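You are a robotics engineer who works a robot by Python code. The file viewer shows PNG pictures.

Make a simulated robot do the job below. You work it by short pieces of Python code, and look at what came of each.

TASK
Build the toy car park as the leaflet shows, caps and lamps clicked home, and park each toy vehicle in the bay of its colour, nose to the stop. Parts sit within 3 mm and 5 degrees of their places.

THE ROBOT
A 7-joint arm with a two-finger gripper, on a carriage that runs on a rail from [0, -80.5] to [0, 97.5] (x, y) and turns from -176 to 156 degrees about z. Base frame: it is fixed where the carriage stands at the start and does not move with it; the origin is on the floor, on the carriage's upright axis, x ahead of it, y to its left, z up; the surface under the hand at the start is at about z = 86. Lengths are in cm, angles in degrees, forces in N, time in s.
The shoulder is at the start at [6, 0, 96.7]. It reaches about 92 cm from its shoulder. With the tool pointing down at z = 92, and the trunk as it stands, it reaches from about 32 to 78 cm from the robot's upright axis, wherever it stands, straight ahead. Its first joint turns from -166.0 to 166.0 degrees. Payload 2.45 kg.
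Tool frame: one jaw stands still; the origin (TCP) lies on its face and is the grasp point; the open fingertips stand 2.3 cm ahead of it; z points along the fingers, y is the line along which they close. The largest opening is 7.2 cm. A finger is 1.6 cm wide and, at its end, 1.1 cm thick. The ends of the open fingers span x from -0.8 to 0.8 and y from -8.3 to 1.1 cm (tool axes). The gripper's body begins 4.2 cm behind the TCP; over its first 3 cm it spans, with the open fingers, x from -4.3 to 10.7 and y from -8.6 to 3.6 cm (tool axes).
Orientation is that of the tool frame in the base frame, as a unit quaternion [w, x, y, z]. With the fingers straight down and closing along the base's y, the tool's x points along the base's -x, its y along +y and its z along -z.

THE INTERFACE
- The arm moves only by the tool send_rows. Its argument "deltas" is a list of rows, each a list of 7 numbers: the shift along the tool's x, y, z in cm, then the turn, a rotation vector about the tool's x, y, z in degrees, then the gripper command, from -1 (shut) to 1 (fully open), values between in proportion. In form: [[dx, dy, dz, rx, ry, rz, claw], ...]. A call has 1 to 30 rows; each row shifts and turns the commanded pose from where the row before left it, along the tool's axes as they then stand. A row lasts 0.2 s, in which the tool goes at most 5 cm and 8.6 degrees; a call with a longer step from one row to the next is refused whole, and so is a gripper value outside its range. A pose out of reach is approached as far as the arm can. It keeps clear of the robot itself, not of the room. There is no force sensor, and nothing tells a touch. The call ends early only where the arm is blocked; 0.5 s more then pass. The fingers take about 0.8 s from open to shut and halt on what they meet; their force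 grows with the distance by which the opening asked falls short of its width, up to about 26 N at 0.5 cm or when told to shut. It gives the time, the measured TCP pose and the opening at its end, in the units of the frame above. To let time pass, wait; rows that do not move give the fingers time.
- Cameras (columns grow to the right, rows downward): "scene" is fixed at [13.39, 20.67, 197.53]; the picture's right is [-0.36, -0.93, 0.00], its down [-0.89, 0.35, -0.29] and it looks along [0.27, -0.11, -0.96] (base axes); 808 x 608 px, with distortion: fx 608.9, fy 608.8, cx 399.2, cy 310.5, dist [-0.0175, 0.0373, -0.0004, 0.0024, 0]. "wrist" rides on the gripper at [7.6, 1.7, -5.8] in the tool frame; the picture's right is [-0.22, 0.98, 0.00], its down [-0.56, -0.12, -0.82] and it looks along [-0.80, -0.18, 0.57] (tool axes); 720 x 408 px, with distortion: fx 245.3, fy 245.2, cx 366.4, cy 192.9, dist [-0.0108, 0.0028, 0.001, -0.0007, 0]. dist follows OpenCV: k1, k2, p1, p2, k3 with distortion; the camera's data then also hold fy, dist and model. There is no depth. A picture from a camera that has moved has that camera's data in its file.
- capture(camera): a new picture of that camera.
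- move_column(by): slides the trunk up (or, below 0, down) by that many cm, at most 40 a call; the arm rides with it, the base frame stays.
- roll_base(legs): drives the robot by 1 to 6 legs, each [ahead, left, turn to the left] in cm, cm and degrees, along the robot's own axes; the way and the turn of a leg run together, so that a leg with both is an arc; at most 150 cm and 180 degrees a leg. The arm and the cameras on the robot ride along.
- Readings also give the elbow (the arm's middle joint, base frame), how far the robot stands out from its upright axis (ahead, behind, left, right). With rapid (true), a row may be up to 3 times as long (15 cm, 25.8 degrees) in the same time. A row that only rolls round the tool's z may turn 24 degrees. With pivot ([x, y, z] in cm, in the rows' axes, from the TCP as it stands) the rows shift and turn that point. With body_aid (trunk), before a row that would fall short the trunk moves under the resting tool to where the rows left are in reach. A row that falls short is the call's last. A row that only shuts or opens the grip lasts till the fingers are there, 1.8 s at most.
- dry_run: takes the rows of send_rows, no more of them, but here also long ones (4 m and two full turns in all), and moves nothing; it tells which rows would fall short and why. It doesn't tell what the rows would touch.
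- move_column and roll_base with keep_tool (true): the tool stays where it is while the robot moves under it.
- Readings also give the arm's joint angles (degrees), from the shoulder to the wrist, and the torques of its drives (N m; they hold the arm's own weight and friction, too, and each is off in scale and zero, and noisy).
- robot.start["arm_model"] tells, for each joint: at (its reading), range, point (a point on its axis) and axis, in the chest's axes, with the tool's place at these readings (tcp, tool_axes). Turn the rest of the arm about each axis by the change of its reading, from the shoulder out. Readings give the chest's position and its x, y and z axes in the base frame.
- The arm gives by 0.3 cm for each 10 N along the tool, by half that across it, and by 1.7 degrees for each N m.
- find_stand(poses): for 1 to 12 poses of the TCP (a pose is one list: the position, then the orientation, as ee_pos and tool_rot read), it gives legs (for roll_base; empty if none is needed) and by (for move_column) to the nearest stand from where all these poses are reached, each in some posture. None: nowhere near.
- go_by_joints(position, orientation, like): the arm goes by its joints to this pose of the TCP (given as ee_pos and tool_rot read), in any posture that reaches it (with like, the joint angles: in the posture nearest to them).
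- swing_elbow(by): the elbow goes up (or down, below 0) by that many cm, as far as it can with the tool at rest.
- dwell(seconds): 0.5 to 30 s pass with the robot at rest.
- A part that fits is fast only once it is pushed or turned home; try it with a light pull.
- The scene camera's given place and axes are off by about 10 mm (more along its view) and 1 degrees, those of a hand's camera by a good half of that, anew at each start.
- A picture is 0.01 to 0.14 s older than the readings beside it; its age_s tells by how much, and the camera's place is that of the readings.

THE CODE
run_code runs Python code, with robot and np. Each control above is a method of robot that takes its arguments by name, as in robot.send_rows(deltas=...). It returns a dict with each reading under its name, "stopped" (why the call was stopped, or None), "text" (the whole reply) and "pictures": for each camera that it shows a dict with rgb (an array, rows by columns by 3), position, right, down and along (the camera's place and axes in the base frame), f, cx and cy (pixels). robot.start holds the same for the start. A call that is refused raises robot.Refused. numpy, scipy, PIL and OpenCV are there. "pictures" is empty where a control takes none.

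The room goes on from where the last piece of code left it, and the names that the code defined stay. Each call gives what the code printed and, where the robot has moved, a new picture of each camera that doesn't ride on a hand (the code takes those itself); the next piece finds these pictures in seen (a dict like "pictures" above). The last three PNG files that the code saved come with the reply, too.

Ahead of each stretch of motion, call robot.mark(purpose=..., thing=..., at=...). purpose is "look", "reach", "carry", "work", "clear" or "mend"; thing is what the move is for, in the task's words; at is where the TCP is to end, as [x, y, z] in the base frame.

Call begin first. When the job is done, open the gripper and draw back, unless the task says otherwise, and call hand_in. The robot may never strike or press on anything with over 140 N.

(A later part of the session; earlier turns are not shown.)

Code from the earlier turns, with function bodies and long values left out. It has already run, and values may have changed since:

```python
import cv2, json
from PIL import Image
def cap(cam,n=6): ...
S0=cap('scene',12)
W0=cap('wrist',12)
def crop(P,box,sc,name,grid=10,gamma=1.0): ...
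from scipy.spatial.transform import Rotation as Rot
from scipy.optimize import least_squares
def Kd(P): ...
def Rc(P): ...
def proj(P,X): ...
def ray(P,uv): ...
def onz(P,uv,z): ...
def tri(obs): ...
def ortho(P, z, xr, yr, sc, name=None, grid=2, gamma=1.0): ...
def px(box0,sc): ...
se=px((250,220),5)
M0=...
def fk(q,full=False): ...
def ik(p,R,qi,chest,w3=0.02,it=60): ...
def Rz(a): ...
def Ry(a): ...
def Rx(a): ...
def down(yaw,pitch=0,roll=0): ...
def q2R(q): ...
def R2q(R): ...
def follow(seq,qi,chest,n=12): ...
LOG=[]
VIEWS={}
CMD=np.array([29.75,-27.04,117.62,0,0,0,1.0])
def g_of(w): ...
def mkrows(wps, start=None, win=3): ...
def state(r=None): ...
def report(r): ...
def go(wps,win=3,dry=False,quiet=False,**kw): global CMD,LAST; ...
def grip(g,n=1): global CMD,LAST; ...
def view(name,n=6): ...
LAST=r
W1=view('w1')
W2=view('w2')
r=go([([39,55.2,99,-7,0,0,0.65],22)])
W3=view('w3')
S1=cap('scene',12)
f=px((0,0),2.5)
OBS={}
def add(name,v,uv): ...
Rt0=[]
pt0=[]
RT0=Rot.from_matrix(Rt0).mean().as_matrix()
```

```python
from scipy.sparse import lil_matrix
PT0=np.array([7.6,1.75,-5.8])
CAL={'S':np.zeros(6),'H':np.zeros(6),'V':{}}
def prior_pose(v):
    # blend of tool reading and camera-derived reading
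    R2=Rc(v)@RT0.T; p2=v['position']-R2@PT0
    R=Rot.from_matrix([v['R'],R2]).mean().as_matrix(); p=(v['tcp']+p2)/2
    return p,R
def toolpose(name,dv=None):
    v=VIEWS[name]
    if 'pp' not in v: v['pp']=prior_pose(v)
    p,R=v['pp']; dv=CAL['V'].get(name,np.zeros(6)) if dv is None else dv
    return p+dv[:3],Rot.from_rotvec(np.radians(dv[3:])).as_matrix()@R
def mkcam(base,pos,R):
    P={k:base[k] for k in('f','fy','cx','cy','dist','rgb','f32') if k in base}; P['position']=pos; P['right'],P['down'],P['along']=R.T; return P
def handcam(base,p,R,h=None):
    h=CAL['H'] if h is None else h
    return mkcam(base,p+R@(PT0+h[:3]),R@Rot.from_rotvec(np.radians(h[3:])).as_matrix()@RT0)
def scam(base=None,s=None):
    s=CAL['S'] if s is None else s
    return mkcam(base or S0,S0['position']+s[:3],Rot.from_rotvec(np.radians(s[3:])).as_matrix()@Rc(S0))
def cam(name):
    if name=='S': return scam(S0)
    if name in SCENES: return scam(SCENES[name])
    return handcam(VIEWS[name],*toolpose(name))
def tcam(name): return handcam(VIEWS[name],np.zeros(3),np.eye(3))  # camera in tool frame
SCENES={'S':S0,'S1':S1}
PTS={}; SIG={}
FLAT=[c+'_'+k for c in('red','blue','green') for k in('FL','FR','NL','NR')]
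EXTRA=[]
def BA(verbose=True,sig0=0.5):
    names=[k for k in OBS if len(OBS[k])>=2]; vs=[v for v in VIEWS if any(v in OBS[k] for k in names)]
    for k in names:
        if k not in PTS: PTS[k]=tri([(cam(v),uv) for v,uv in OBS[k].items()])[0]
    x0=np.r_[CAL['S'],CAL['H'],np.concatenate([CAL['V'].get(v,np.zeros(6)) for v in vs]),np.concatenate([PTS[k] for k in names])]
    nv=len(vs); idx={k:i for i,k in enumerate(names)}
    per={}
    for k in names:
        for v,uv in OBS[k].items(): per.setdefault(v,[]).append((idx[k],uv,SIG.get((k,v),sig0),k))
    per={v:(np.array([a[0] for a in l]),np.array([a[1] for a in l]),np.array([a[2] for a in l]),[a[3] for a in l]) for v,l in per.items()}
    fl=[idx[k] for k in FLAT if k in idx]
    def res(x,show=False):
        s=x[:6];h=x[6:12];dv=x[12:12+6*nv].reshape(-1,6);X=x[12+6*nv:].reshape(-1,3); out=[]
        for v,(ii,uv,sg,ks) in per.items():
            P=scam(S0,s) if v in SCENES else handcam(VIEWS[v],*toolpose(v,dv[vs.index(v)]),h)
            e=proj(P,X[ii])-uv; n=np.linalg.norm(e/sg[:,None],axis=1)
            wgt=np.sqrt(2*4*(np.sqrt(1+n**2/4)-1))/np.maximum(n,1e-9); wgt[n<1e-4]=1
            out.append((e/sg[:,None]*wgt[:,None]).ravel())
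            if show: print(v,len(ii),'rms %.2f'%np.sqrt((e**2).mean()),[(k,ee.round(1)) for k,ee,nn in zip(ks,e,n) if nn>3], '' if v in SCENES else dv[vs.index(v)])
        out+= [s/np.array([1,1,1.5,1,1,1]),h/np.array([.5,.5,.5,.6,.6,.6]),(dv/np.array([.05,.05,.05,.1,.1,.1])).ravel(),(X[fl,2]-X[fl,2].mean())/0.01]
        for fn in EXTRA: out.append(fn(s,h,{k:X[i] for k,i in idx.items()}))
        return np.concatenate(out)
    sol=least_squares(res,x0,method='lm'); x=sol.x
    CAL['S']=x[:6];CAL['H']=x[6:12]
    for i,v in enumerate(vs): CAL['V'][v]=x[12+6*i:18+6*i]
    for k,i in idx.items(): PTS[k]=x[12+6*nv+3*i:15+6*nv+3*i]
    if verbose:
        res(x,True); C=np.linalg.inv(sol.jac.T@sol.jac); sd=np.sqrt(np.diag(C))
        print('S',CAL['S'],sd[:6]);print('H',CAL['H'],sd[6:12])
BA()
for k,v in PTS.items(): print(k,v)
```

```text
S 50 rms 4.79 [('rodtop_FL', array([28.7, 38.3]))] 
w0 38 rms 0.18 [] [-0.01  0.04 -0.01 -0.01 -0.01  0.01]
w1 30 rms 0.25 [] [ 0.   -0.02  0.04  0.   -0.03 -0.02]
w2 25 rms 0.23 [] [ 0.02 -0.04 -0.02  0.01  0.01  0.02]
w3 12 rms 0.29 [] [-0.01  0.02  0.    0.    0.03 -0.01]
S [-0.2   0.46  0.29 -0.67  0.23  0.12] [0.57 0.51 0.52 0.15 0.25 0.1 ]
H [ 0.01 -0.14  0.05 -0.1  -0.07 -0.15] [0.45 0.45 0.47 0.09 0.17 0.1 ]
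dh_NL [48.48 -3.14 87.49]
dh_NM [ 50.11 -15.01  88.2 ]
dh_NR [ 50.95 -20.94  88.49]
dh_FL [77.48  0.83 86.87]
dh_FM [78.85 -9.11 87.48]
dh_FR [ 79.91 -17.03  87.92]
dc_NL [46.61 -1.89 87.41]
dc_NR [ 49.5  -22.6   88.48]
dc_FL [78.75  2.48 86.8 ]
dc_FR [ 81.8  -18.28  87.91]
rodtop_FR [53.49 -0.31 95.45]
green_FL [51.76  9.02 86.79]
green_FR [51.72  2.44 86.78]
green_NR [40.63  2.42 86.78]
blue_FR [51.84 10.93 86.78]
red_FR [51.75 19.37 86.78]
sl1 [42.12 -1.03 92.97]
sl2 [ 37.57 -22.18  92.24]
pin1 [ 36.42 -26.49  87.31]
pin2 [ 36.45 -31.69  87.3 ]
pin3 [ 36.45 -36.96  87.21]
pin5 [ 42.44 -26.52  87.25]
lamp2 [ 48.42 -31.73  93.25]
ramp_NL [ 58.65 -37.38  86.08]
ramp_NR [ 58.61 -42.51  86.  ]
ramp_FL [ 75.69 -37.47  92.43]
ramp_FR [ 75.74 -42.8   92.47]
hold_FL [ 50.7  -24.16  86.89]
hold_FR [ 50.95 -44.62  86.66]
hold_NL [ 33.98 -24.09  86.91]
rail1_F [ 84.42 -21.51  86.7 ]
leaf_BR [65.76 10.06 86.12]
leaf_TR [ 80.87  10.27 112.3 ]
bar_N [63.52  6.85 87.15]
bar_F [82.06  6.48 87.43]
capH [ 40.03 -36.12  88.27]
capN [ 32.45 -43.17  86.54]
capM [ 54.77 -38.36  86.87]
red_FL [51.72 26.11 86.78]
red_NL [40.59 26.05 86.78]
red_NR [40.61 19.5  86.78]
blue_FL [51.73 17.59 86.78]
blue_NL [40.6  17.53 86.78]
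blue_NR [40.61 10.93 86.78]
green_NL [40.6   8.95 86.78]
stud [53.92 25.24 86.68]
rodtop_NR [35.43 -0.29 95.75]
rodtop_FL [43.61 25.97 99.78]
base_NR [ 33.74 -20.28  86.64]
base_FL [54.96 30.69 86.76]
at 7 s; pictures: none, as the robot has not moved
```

```python
OBS['rodtop_FR']['w3']=OBS['rodtop_FL'].pop('w3'); PTS.pop('rodtop_FL'); BA()
def draw(im,P,segs,box,sc,col=(0,255,255),th=1):
    for a,b in segs:
        pts=np.linspace(np.array(a,float),np.array(b,float),8); uv=proj(P,pts)
        if (uv<-5000).any(): continue
        uv=(uv-np.array(box[:2])+0.5)*sc-0.5
        cv2.polylines(im,[np.round(uv*16).astype(np.int32)],False,col,th,cv2.LINE_AA,4)
    return im
def boxsegs(lo,hi,R=np.eye(3),t=np.zeros(3)):
    c=[R@np.array([x,y,z])+t for x in(lo[0],hi[0]) for y in(lo[1],hi[1]) for z in(lo[2],hi[2])]
    return [(c[i],c[j]) for i in range(8) for j in range(i+1,8) if bin(i^j).count('1')==1]
def circ(c,r,R=np.eye(3),n=24):
    p=[np.array(c)+R@np.array([r*np.cos(a),r*np.sin(a),0]) for a in np.linspace(0,2*np.pi,n+1)]
    return list(zip(p[:-1],p[1:]))
def save(im,name): Image.fromarray(im).save(name)
for nm,fn in(('w0','a.png'),('w3','b.png')):
    box=(130,115,440,310); im=crop(VIEWS[nm],box,5,None,gamma=0.55); w=VIEWS[nm]['w']
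    draw(im,tcam(nm),boxsegs((-.8,0,-2.3),(.8,1.1,2.3))+boxsegs((-.8,-w-1.1,-2.3),(.8,-w,2.3)),box,5); save(im,fn)
```

```text
S 49 rms 0.22 [] 
w0 38 rms 0.18 [] [-0.01  0.03 -0.02 -0.02  0.    0.  ]
w1 30 rms 0.25 [] [-0.   -0.02  0.04 -0.01 -0.02 -0.04]
w2 25 rms 0.24 [] [ 0.02 -0.03 -0.01  0.01  0.    0.01]
w3 12 rms 0.30 [] [-0.01  0.02 -0.01  0.02  0.01  0.03]
S [ 0.15  0.49  0.52 -0.65  0.44  0.05] [0.57 0.51 0.52 0.15 0.25 0.1 ]
H [ 0.07 -0.15  0.07 -0.13 -0.08 -0.14] [0.45 0.45 0.47 0.09 0.17 0.1 ]
Traceback (most recent call last):
  File "code11", line 18, in <module>
    box=(130,115,440,310); im=crop(VIEWS[nm],box,5,None,gamma=0.55); w=VIEWS[nm]['w']
                                                                       ~~~~~~~~~^^^^^
KeyError: 'w'
at 7 s; pictures: none, as the robot has not moved
```

```python
W0['w']=7.18
for nm,fn in(('w0','a.png'),('w3','b.png')):
    box=(130,115,440,310); im=crop(VIEWS[nm],box,5,None,gamma=0.55); w=VIEWS[nm]['w']
    draw(im,tcam(nm),boxsegs((-.8,0,-2.3),(.8,1.1,2.3))+boxsegs((-.8,-w-1.1,-2.3),(.8,-w,2.3)),box,5); save(im,fn)
```

```text
at 7 s; pictures: a.png, b.png
```

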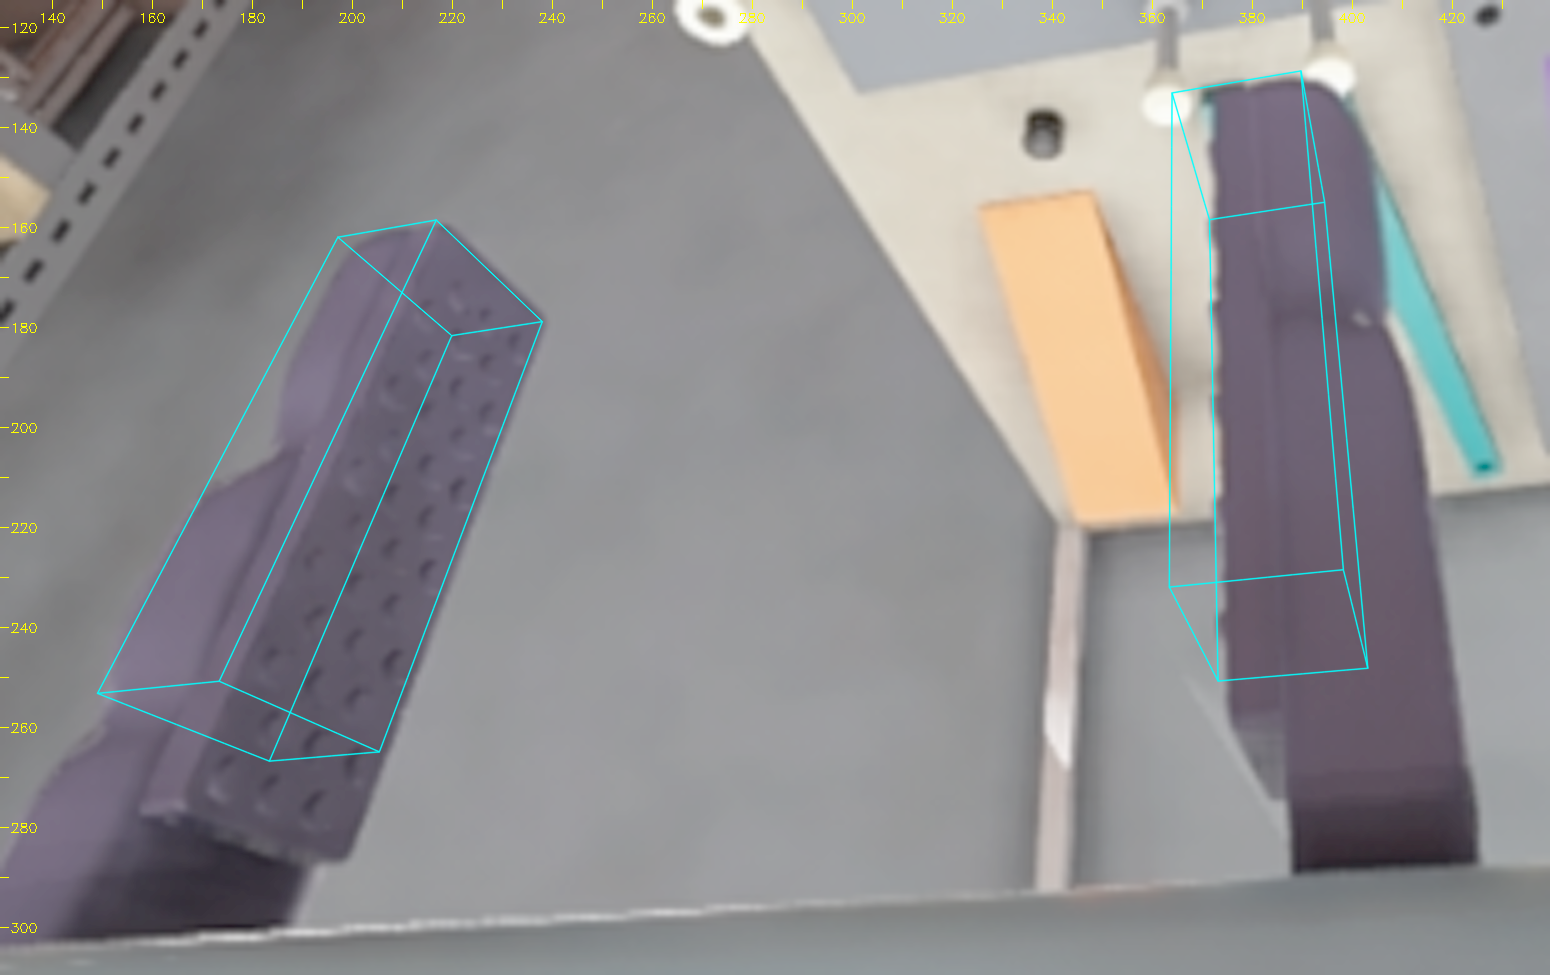

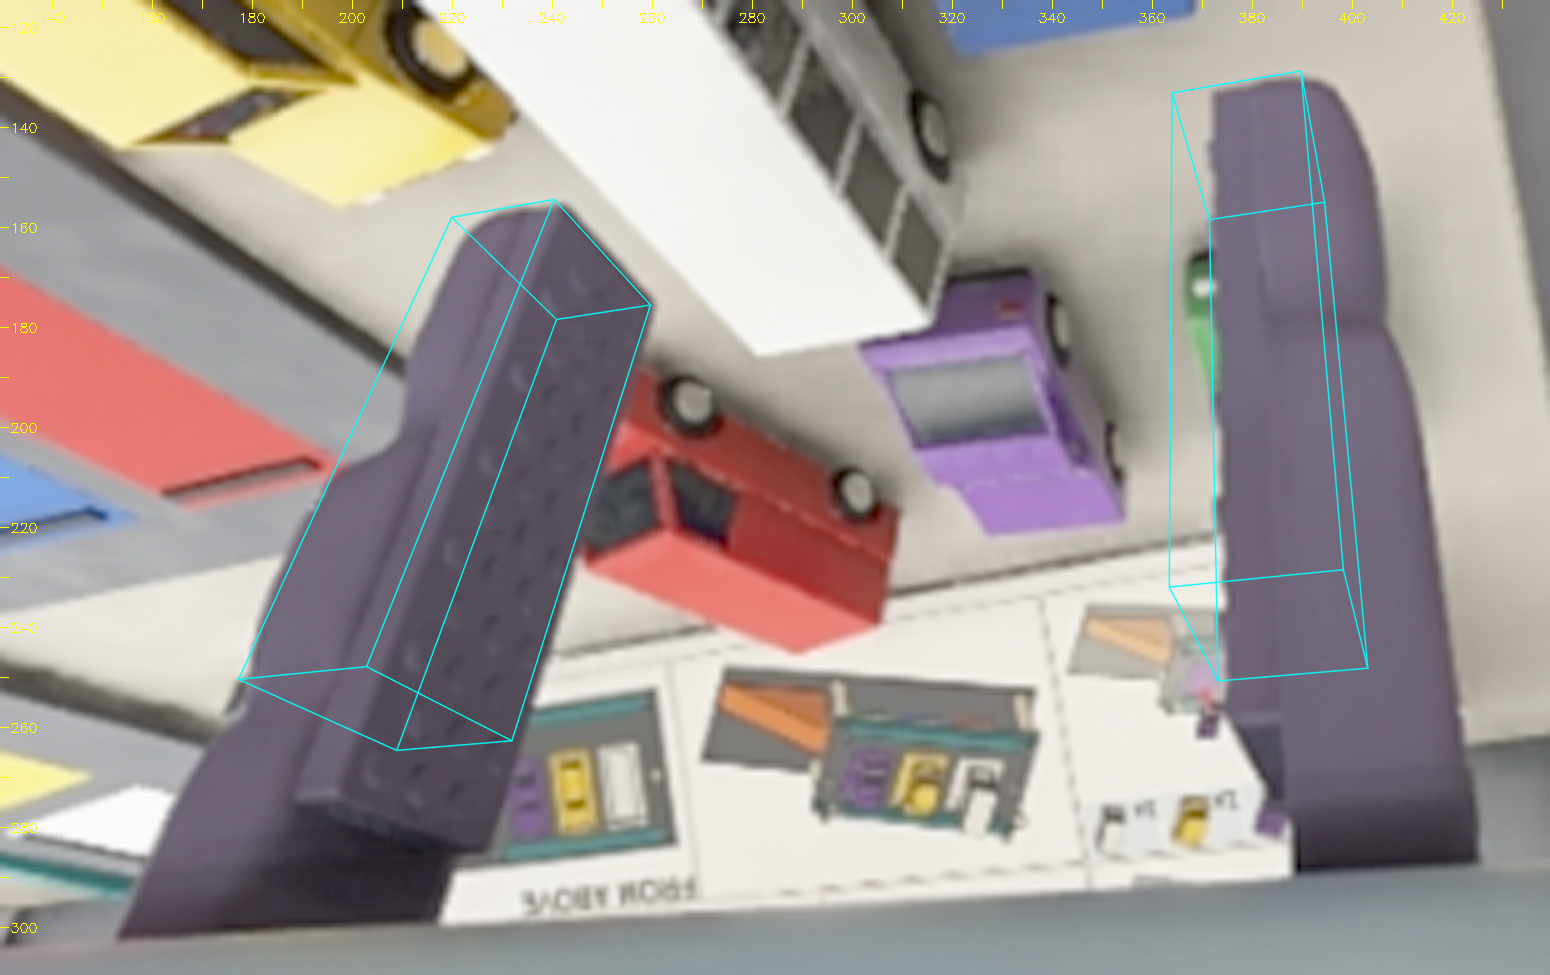

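```python
fz=px((130,115),5)
FING=[((0.8,0.03,2.3),fz(1213,93)),((0.8,-7.2-.03,2.3),fz(441,223)),((-0.8,-7.2-.03,2.3),fz(546,322)),((0.8,-5.93-.03,2.3),fz(561,203)),((-0.8,-5.93-.03,2.3),fz(654,307))]
FL=[((0.8,0.03),fz(1230,725)),((-0.8,-7.23),fz(348,858)),((-0.8,-5.96),fz(487,848))]
def fing_res(s,h,X,sg=0.8):
    P=handcam(W0,np.zeros(3),np.eye(3),h); out=[(proj(P,np.array(a))-b)/sg for a,b in FING]
    for (x,y),uv in FL:
        a,b=proj(P,[[x,y,-2.5],[x,y,-3.5]]); d=(b-a)/np.linalg.norm(b-a); out.append([(d[0]*(uv-a)[1]-d[1]*(uv-a)[0])/sg])
    return np.concatenate(out)
EXTRA[:]=[fing_res]; BA(); print(fing_res(None,CAL['H'],None,1))
for k in ['red_FL','red_NL','red_FR','red_NR','blue_FL','blue_NL','blue_FR','blue_NR','green_FL','green_NL','green_FR','green_NR','rodtop_FR','rodtop_NR','ramp_NL','leaf_BR']: print(k,PTS[k])
nm='w3';box=(130,115,440,310); im=crop(VIEWS[nm],box,5,None,gamma=0.55); w=VIEWS[nm]['w']
draw(im,tcam(nm),boxsegs((-.8,0,-2.3),(.8,1.1,2.3))+boxsegs((-.8,-w-1.1,-2.3),(.8,-w,2.3)),box,5); save(im,'a.png')
crop(W3,(70,0,400,200),5,'b.png')
```

```text
S 49 rms 0.22 [] 
w0 38 rms 0.18 [] [-0.    0.03 -0.01 -0.02 -0.01 -0.01]
w1 30 rms 0.25 [] [-0.   -0.02  0.04 -0.   -0.03 -0.05]
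w2 25 rms 0.24 [] [ 0.02 -0.03 -0.02  0.02  0.    0.  ]
w3 12 rms 0.29 [] [-0.02  0.02 -0.01  0.03  0.02  0.02]
S [ 0.29  0.15  0.18 -0.68  0.4   0.1 ] [0.43 0.29 0.24 0.15 0.23 0.1 ]
H [-0.14 -0.52  0.36 -0.11 -0.1  -0.2 ] [0.04 0.02 0.04 0.09 0.16 0.09]
[-0.01 -0.76 -0.67 -0.23  0.16  0.9  -0.2  -0.46  0.92  0.51 -0.56 -0.04  0.71]
red_FL [51.9  25.78 86.47]
red_NL [40.74 25.7  86.46]
red_FR [51.92 19.03 86.47]
red_NR [40.77 19.15 86.47]
blue_FL [51.9  17.24 86.46]
blue_NL [40.77 17.18 86.47]
blue_FR [52.02 10.58 86.46]
blue_NR [40.78 10.58 86.46]
green_FL [51.94  8.67 86.47]
green_NL [40.78  8.6  86.46]
green_FR [51.9   2.09 86.47]
green_NR [40.8   2.06 86.46]
rodtop_FR [53.61 -0.68 95.22]
rodtop_NR [35.6  -0.65 95.44]
ramp_NL [ 58.84 -37.74  85.78]
leaf_BR [65.92  9.71 85.82]
at 7 s; pictures: a.png, b.png
```

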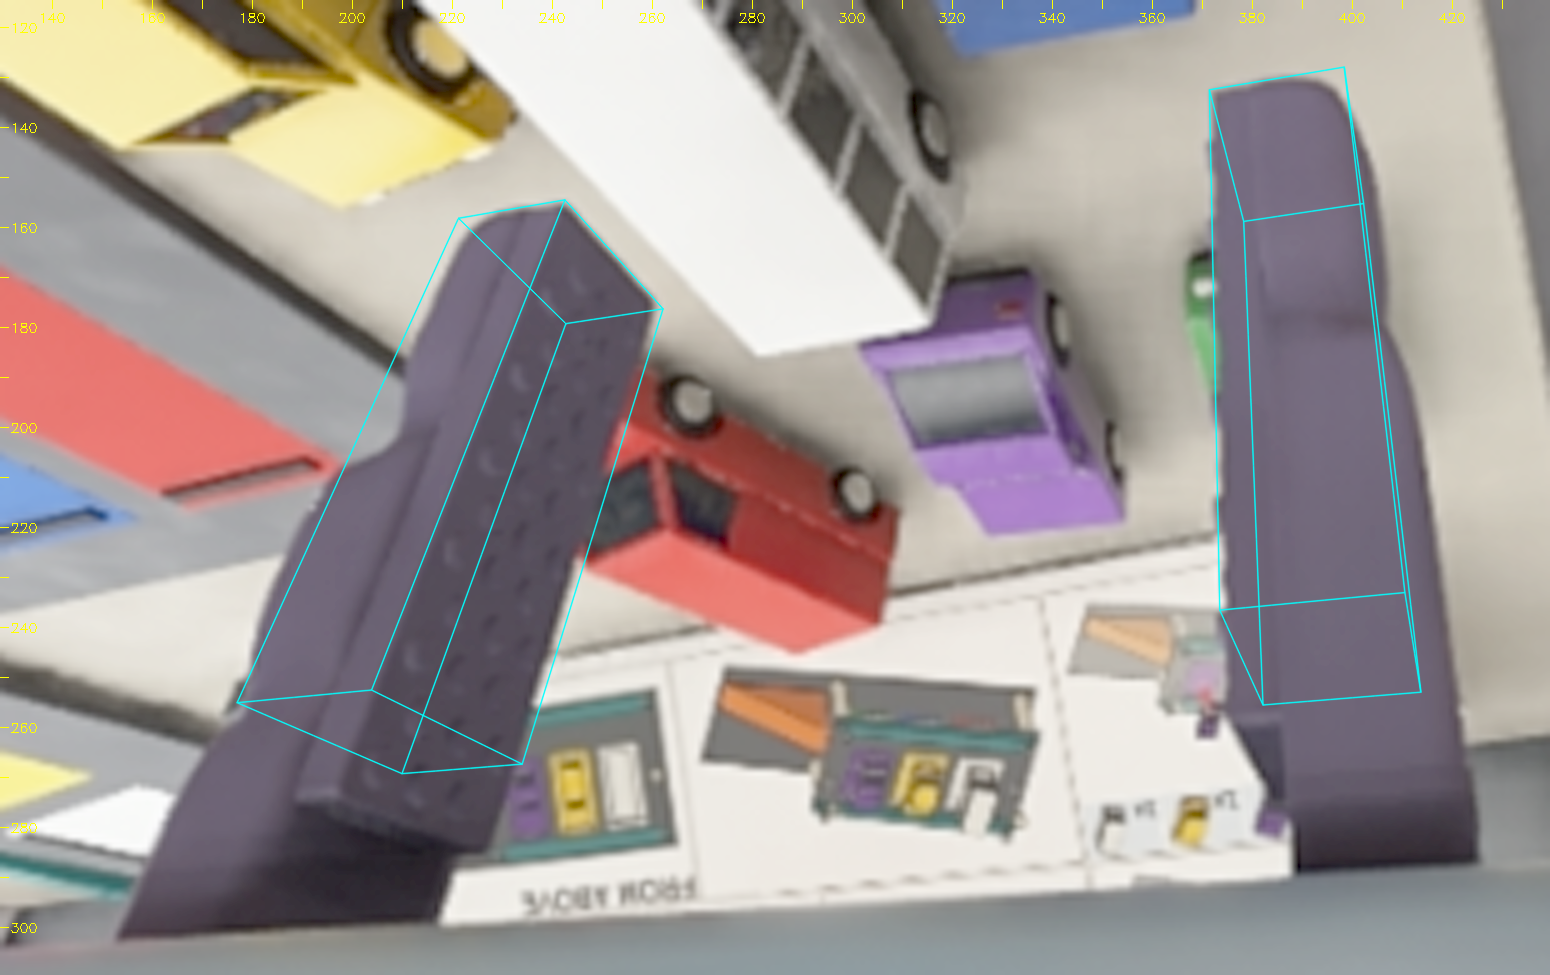

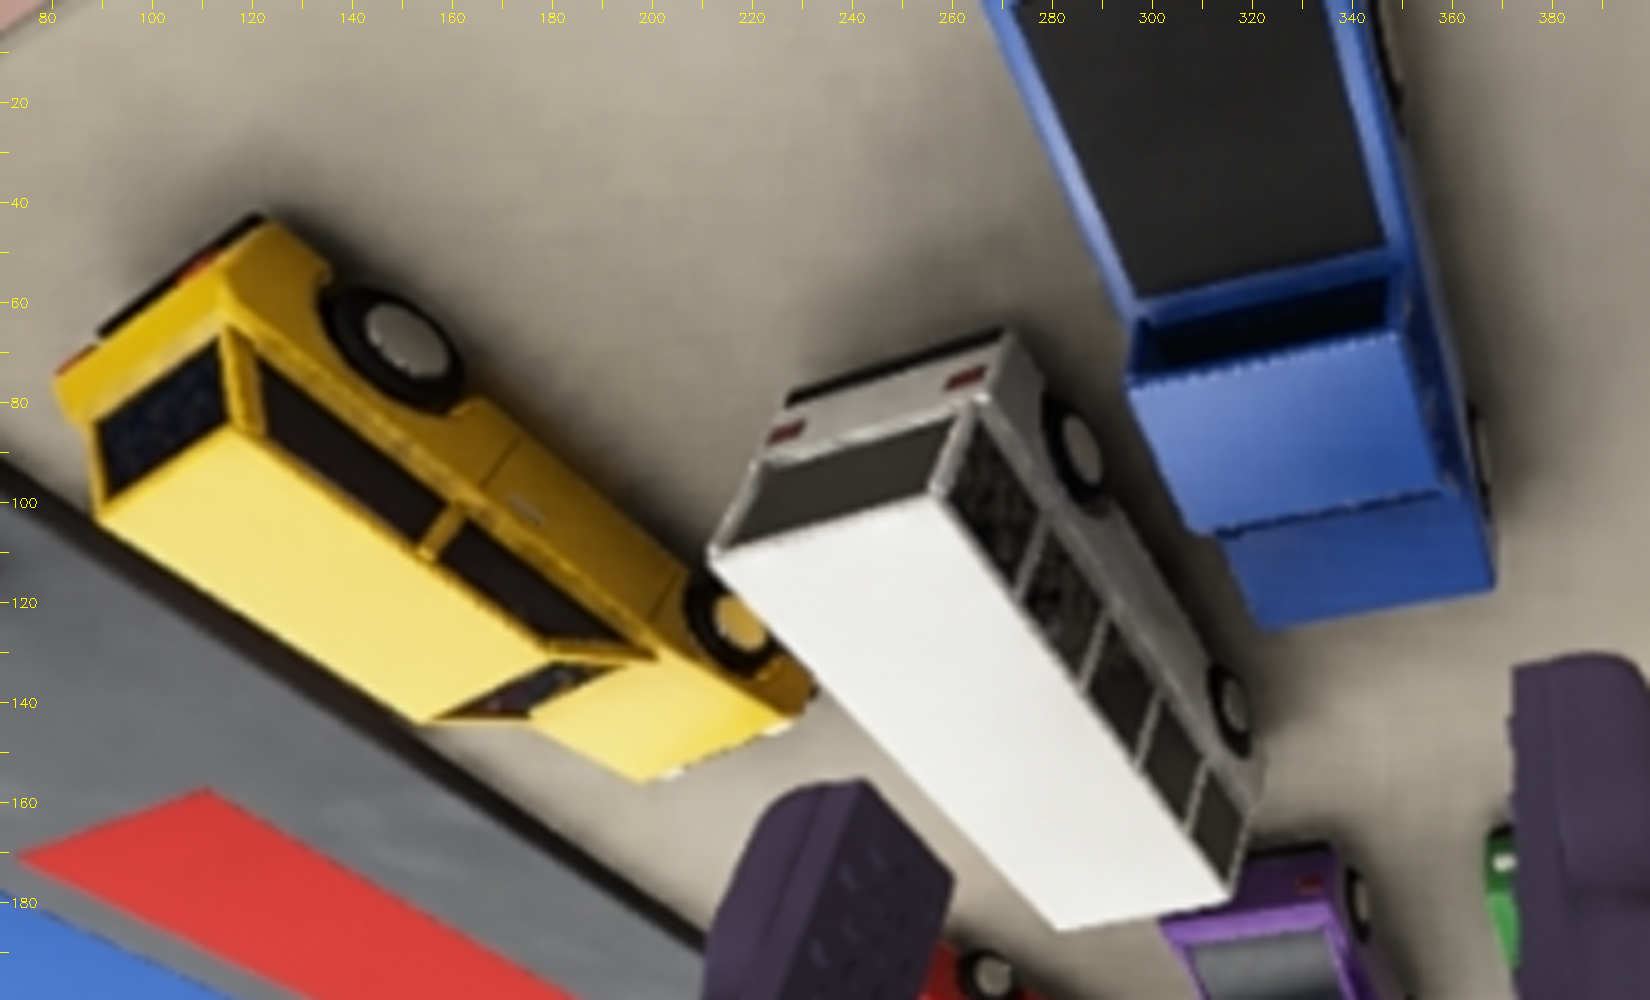

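```python
sc_=px((120,260),6); wz=px((70,0),5)
CS=cam('S'); C3=cam('w3'); C2=cam('w2')
for k,(a,b) in {'blue hoodFL':((256,835),(1497,588)),'blue hoodFR':((393,803),(1262,632)),'roofFL':((260,922),(1443,490)),'roofFR':((381,901),(1192,535)),'roofRL':((268,1003),(1400,333)),'roofRR':((387,975),(1128,380)),
 'wh roofFL':((408,645),(1230,898)),'wh roofFR':((528,604),(1058,932)),'wh roofRL':((472,931),(935,492)),'wh roofRR':((597,888),(710,560)),
 'ye hoodFL':((705,712),(805,712)),'ye hoodFR':((826,656),(642,785)),'ye roofRL':((800,935),(232,432)),'ye roofRR':((900,895),(100,520)),'ye roofFL':((750,808),(550,655)),'ye roofFR':((843,765),(420,722))}.items():
    print(k,*tri([(CS,sc_(*a)),(C3,wz(*b))]))
ortho(CS,88,(31,66),(30,59),40,'a.png',2)
ortho(C3,88,(31,66),(30,59),40,'b.png',2)
```

```text
blue hoodFL [43.88 53.41 88.09] [array([-0.3, -0.2]), array([-0.1, -0.1])]
blue hoodFR [43.45 49.37 88.01] [array([-0.6, -0.6]), array([-0.3, -0.2])]
roofFL [41.04 53.58 89.5 ] [array([-0.7, -0.5]), array([-0.2, -0.2])]
roofFR [40.41 50.06 89.67] [array([-0.9, -1. ]), array([-0.3, -0.3])]
roofRL [38.71 53.91 89.75] [array([-1., -1.]), array([-0.3, -0.3])]
roofRR [38.2  50.44 89.59] [array([-0.5, -0.7]), array([-0.2, -0.2])]
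wh roofFL [47.15 47.04 90.36] [array([-0.3, -0.2]), array([-0.1, -0.1])]
wh roofFR [47.07 43.34 90.3 ] [array([-0.1, -0.1]), array([-0., -0.])]
wh roofRL [38.37 47.58 90.3 ] [array([-0.4, -0.6]), array([-0.1, -0.2])]
wh roofRR [38.27 43.83 90.14] [array([-0.3, -0.4]), array([-0.1, -0.1])]
ye hoodFL [42.9  39.88 87.12] [array([-0.1, -0.2]), array([-0.1, -0.1])]
ye hoodFR [43.08 35.82 87.58] [array([0., 0.]), array([0., 0.])]
ye roofRL [34.95 38.79 89.35] [array([-0.1, -0.2]), array([-0. , -0.1])]
ye roofRR [35.18 35.68 89.43] [array([-0.5, -1.1]), array([-0.2, -0.3])]
ye roofFL [39.2  39.12 89.22] [array([-0.4, -0.7]), array([-0.2, -0.2])]
ye roofFR [39.39 36.11 89.48] [array([-0.4, -0.7]), array([-0.2, -0.3])]
at 7 s; pictures: a.png, b.png
```

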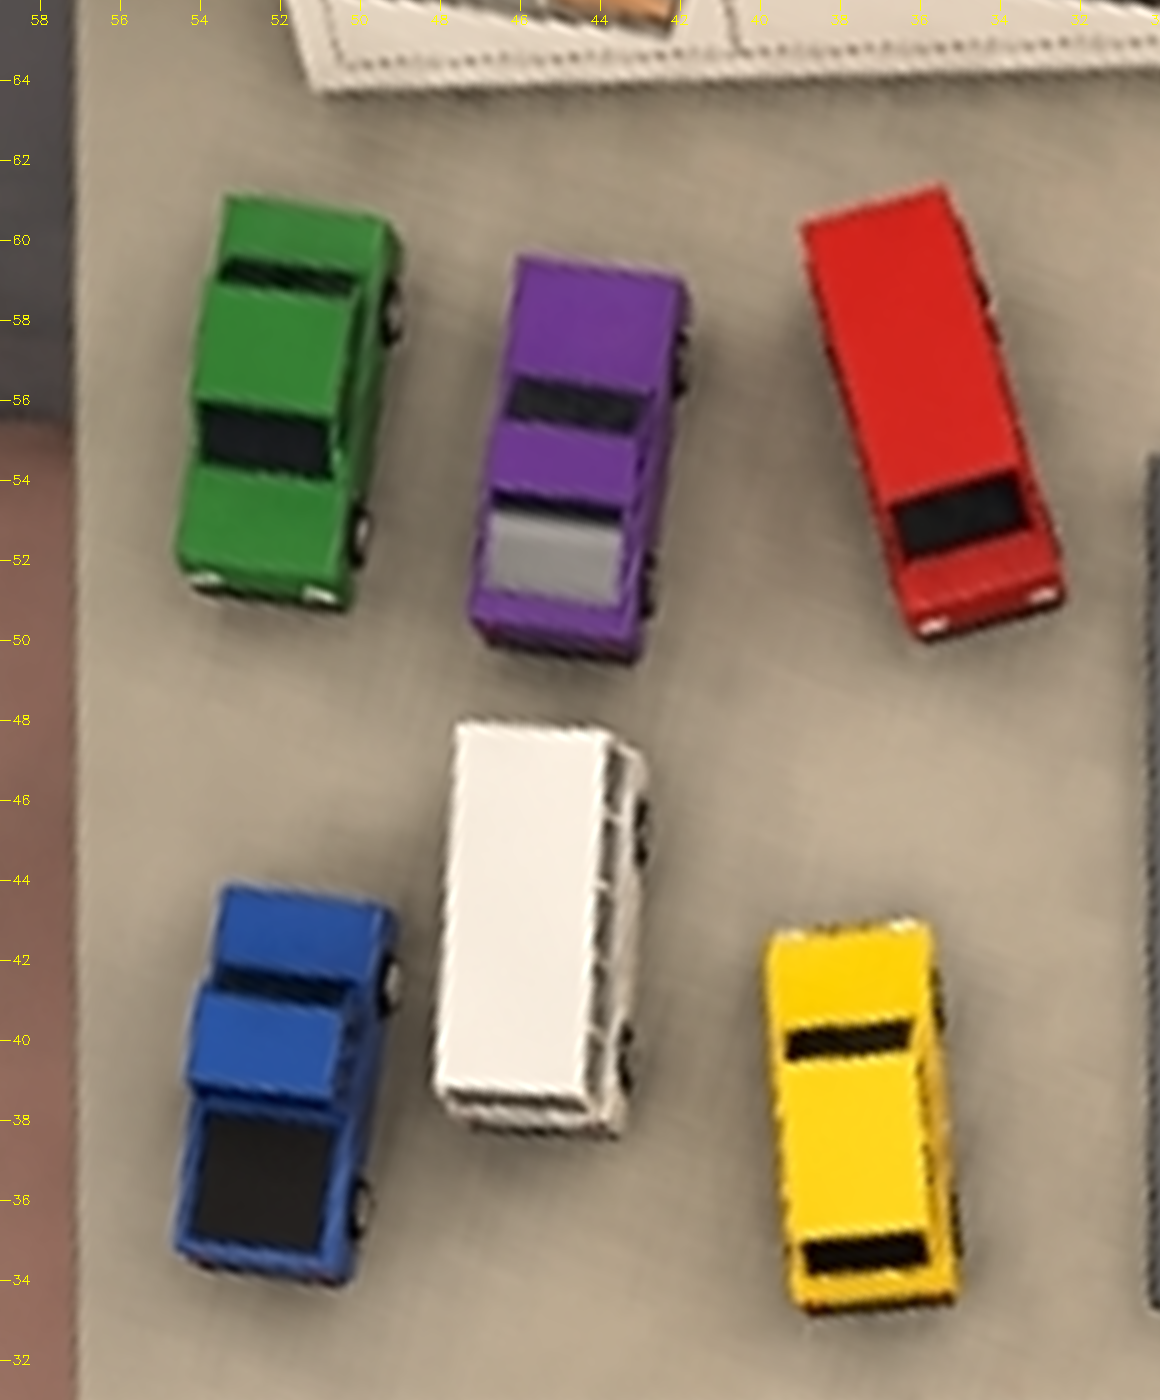

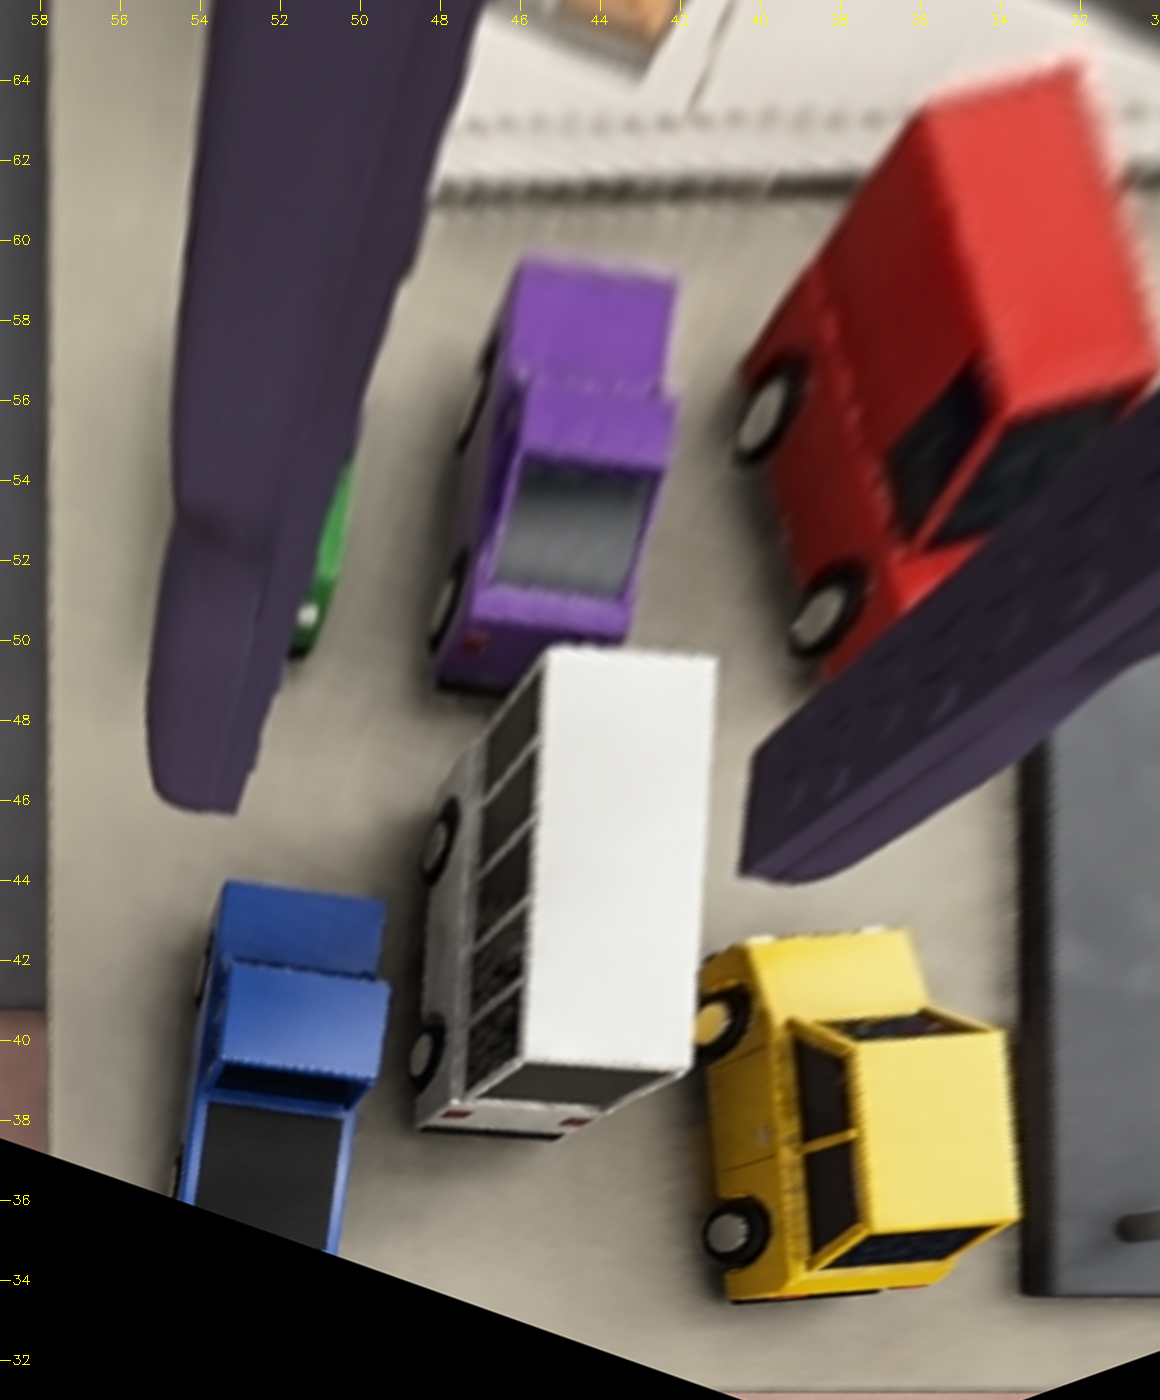

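```python
robot.mark(purpose='reach',thing='blue toy vehicle',at=[39.0,54.3,88.9])
r=go([([39.0,54.3,92.8,-7.7,0,0,g_of(4.8)],10)])
V=view('b1'); box=(100,0,520,300); im=crop(V,box,4,None,20,gamma=0.8)
def carsegs(c,hd,L=9.4,Wd=4.1,z0=86.3,z1=88.1): return boxsegs((-L/2,-Wd/2,z0),(L/2,Wd/2,z1),Rz(hd),np.array([c[0],c[1],0]))
def fingsegs(p,R,w): return boxsegs((-.8,0,-2.3),(.8,1.3,2.3),R,p)+boxsegs((-.8,-w-1.3,-2.3),(.8,-w,2.3),R,p)
draw(im,cam('b1'),carsegs((39,52),-7.7),box,4); draw(im,cam('b1'),fingsegs(np.array([39,54.3,88.9]),down(-7.7),4.8),box,4,(255,0,255)); save(im,'a.png')
```

```text
t 9.3 pos [39.01 54.19 92.84] err [ 0.01 -0.11  0.04] roterr [-0.02 -0.23 -0.32] w 4.83 stopped None 
  q [-21.5, 37.4, 42.0, 100.1, -47.5, 63.5, 66.7] tau [-0.37, -18.79, 4.35, -6.38, -0.1, 0.08, -0.02]
at 9 s; pictures: scene, a.png
```

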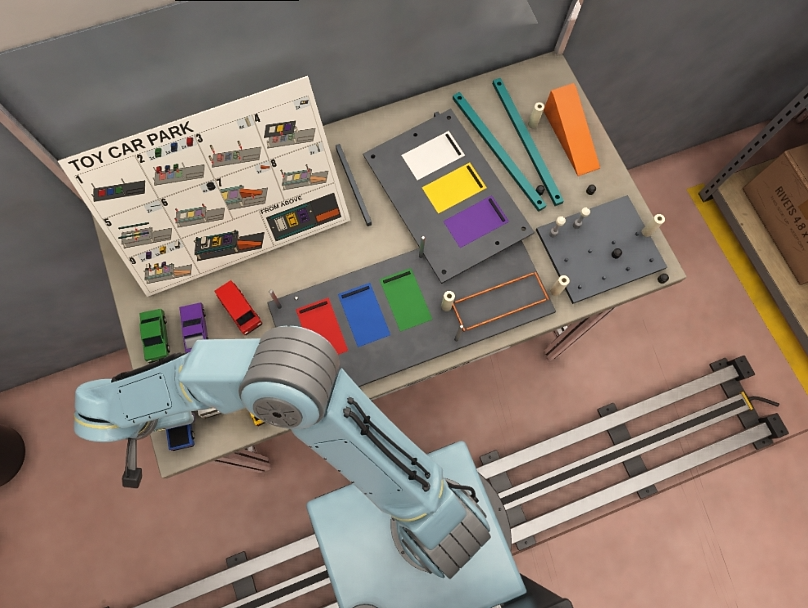

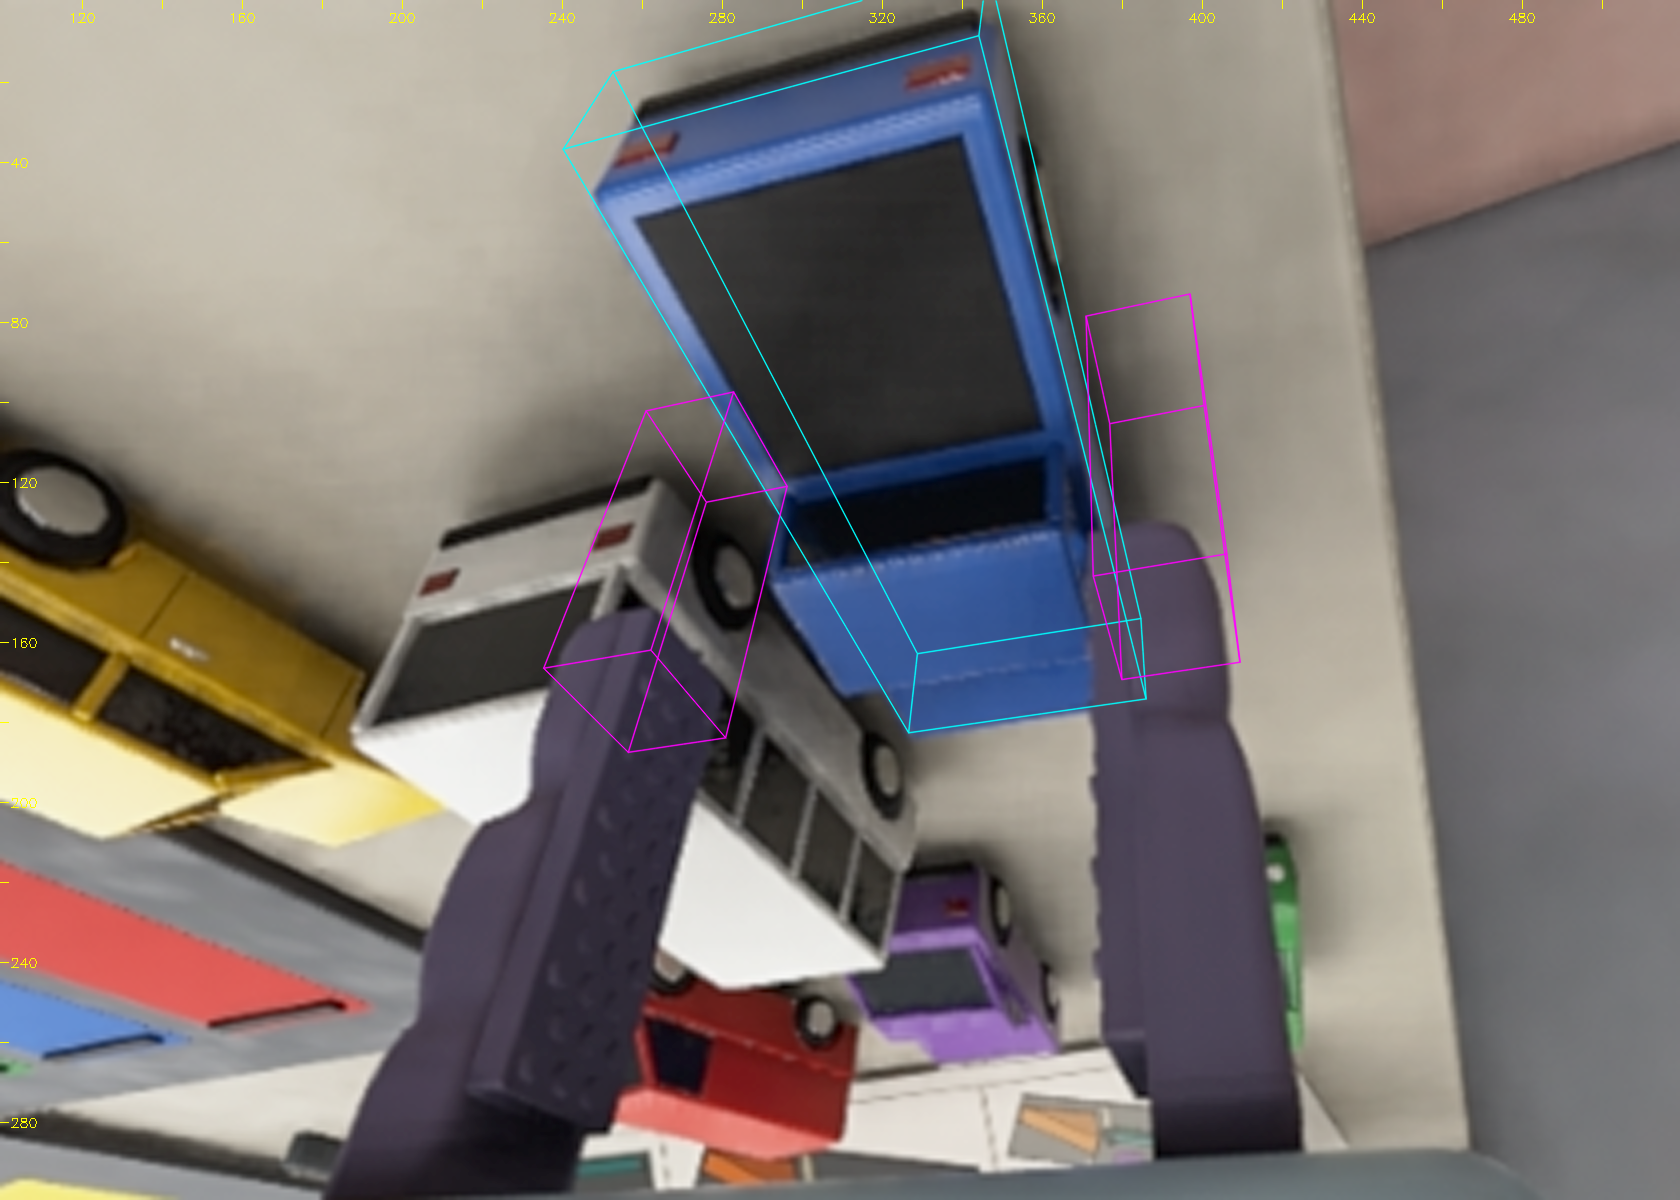

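```python
r=go([([39.1,54.3,88.9],7)])
r=grip(-1)
V=view('b2'); box=(100,0,520,300); im=crop(V,box,4,'a.png',20,gamma=0.8)
# leaflet from above, from all views
LB=[PTS['leaf_BR'],PTS['leaf_TR']]
print(LB, onz(CS,[148,296],85.85), tri([(CS,np.array([148,296.])),(C2,f(1579,363))]))
```

```text
t 10.6 pos [39.1  54.26 88.99] err [-0.   -0.04  0.09] roterr [-0.02 -0.23 -0.32] w 4.83 stopped None 
  q [-23.0, 40.5, 39.6, 102.0, -48.7, 57.9, 70.6] tau [-0.76, -19.59, 3.76, -5.88, -0.09, 0.04, 0.0]
t 11.6 pos [39.09 54.24 89.  ] err [-0.01 -0.06  0.1 ] roterr [-0.02 -0.23 -0.32] w 3.99 stopped None 
  q [-23.0, 40.5, 39.6, 102.0, -48.6, 57.9, 70.5] tau [-0.69, -19.53, 4.04, -5.92, -0.11, 0.05, 0.03]
[array([65.92,  9.71, 85.82]), array([ 81.06,   9.95, 112.02])] [64.71 51.52 85.85] (array([64.35, 51.44, 86.42]), [array([-0.3,  0.6]), array([-0.3,  0.3])])
at 12 s; pictures: scene, a.png
```

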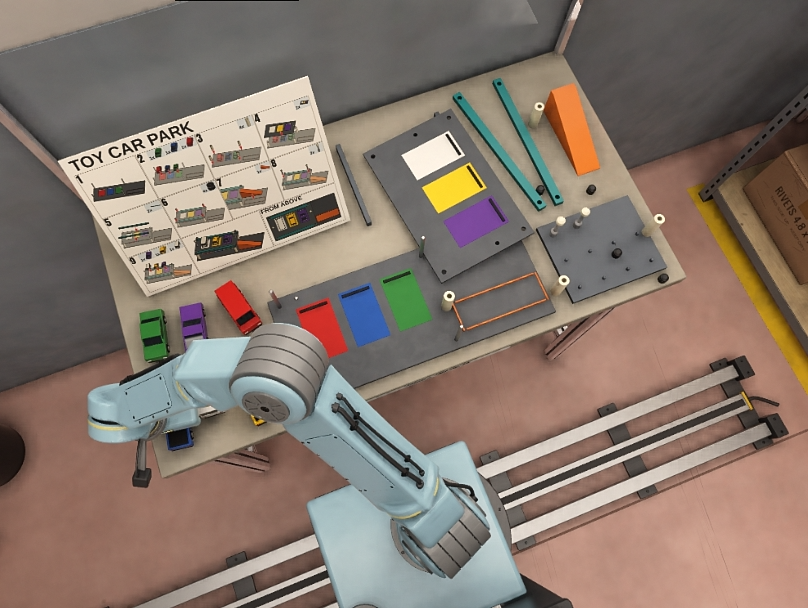

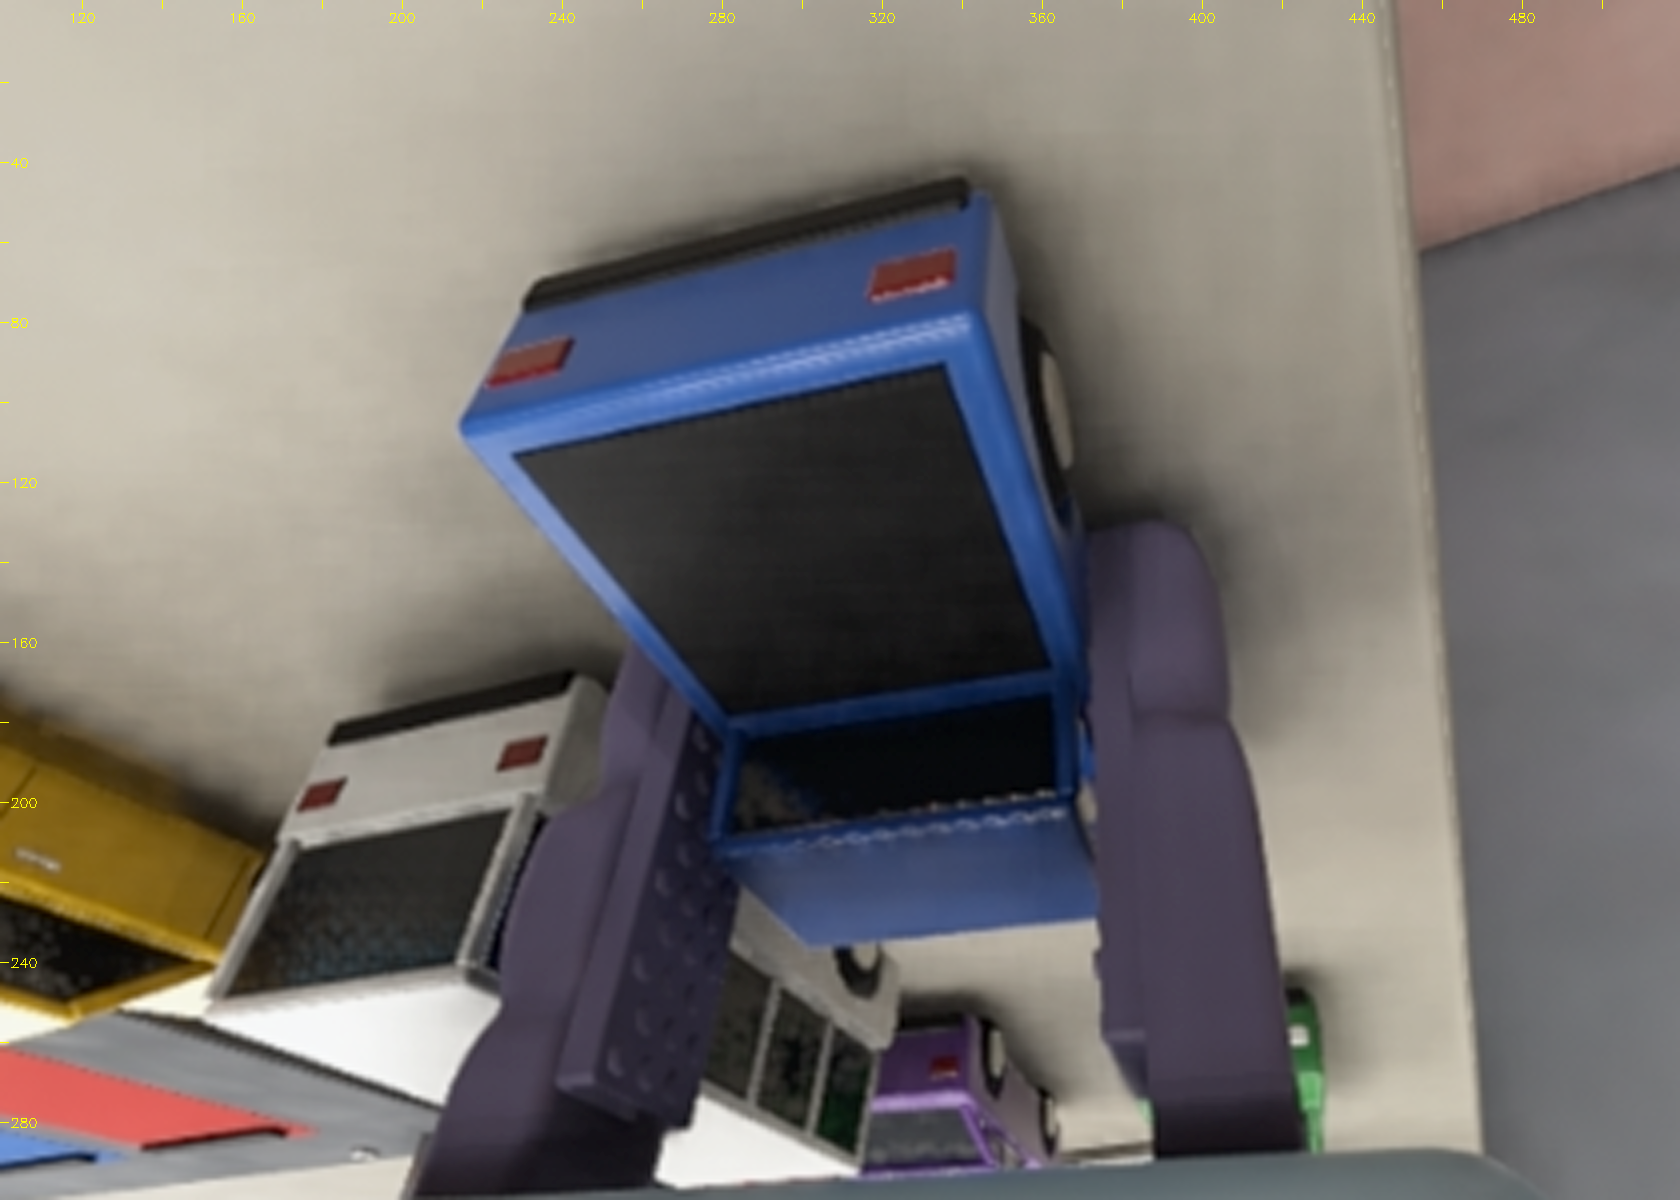

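```python
z4=px((100,0),4)
for a,b in (((634,218),(512,455)),((963,135),(946,362)),((1043,428),(1052,668)),((787,483),(727,717)),((595,193),(460,428)),((983,90),(975,312))):
    X,r=tri([(cam('b1'),z4(*a)),(cam('b2'),z4(*b))]); p,R=toolpose('b2'); print(X,R.T@(X-p),r)
A=PTS['leaf_BR']; B=np.array([64.55,51.5,85.85]); Cc=PTS['leaf_TR']
eu=(A-B)/np.linalg.norm(A-B); ev=(Cc-A)-eu*np.dot(Cc-A,eu); Hh=np.linalg.norm(ev); ev/=Hh; print(np.linalg.norm(A-B),Hh)
def leaf(P,ur,vr,sc):
    us=ur[0]+(np.arange(int((ur[1]-ur[0])*sc))+.5)/sc; vs=vr[1]-(np.arange(int((vr[1]-vr[0])*sc))+.5)/sc
    U,Vv=np.meshgrid(us,vs); uv=proj(P,B+U[...,None]*eu+Vv[...,None]*ev).astype(np.float32)
    return cv2.remap(P['rgb'],uv[...,0],uv[...,1],cv2.INTER_LANCZOS4)
ims=[leaf(cam(n),(25,42),(0.5,8.5),50) for n in('S','w0','w1','w2')]
save(np.vstack([np.hstack(ims[:2]),np.hstack(ims[2:])]),'a.png')
save(leaf(cam('w2'),(0,42),(0,22),38),'b.png')
```

```text
[34.87 50.83 88.1 ] [ 3.76 -3.95  0.87] [array([1.6, 0.9]), array([-1.2, -0.7])]
[35.3  54.29 88.18] [ 3.82 -0.46  0.79] [array([2.3, 0.4]), array([-1.7, -0.3])]
[38.42 53.86 88.32] [ 0.67 -0.45  0.67] [array([1.9, 0. ]), array([-1.5, -0. ])]
[38.13 50.44 88.17] [ 0.48 -3.88  0.82] [array([0.6, 0.2]), array([-0.5, -0.1])]
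[34.57 50.59 88.03] [ 4.03 -4.22  0.93] [array([1.8, 1.2]), array([-1.4, -0.9])]
[35.02 54.63 88.22] [ 4.15 -0.16  0.75] [array([2.7, 0.4]), array([-2. , -0.3])]
41.8117152329993 30.254716280117652
at 12 s; pictures: a.png, b.png
```

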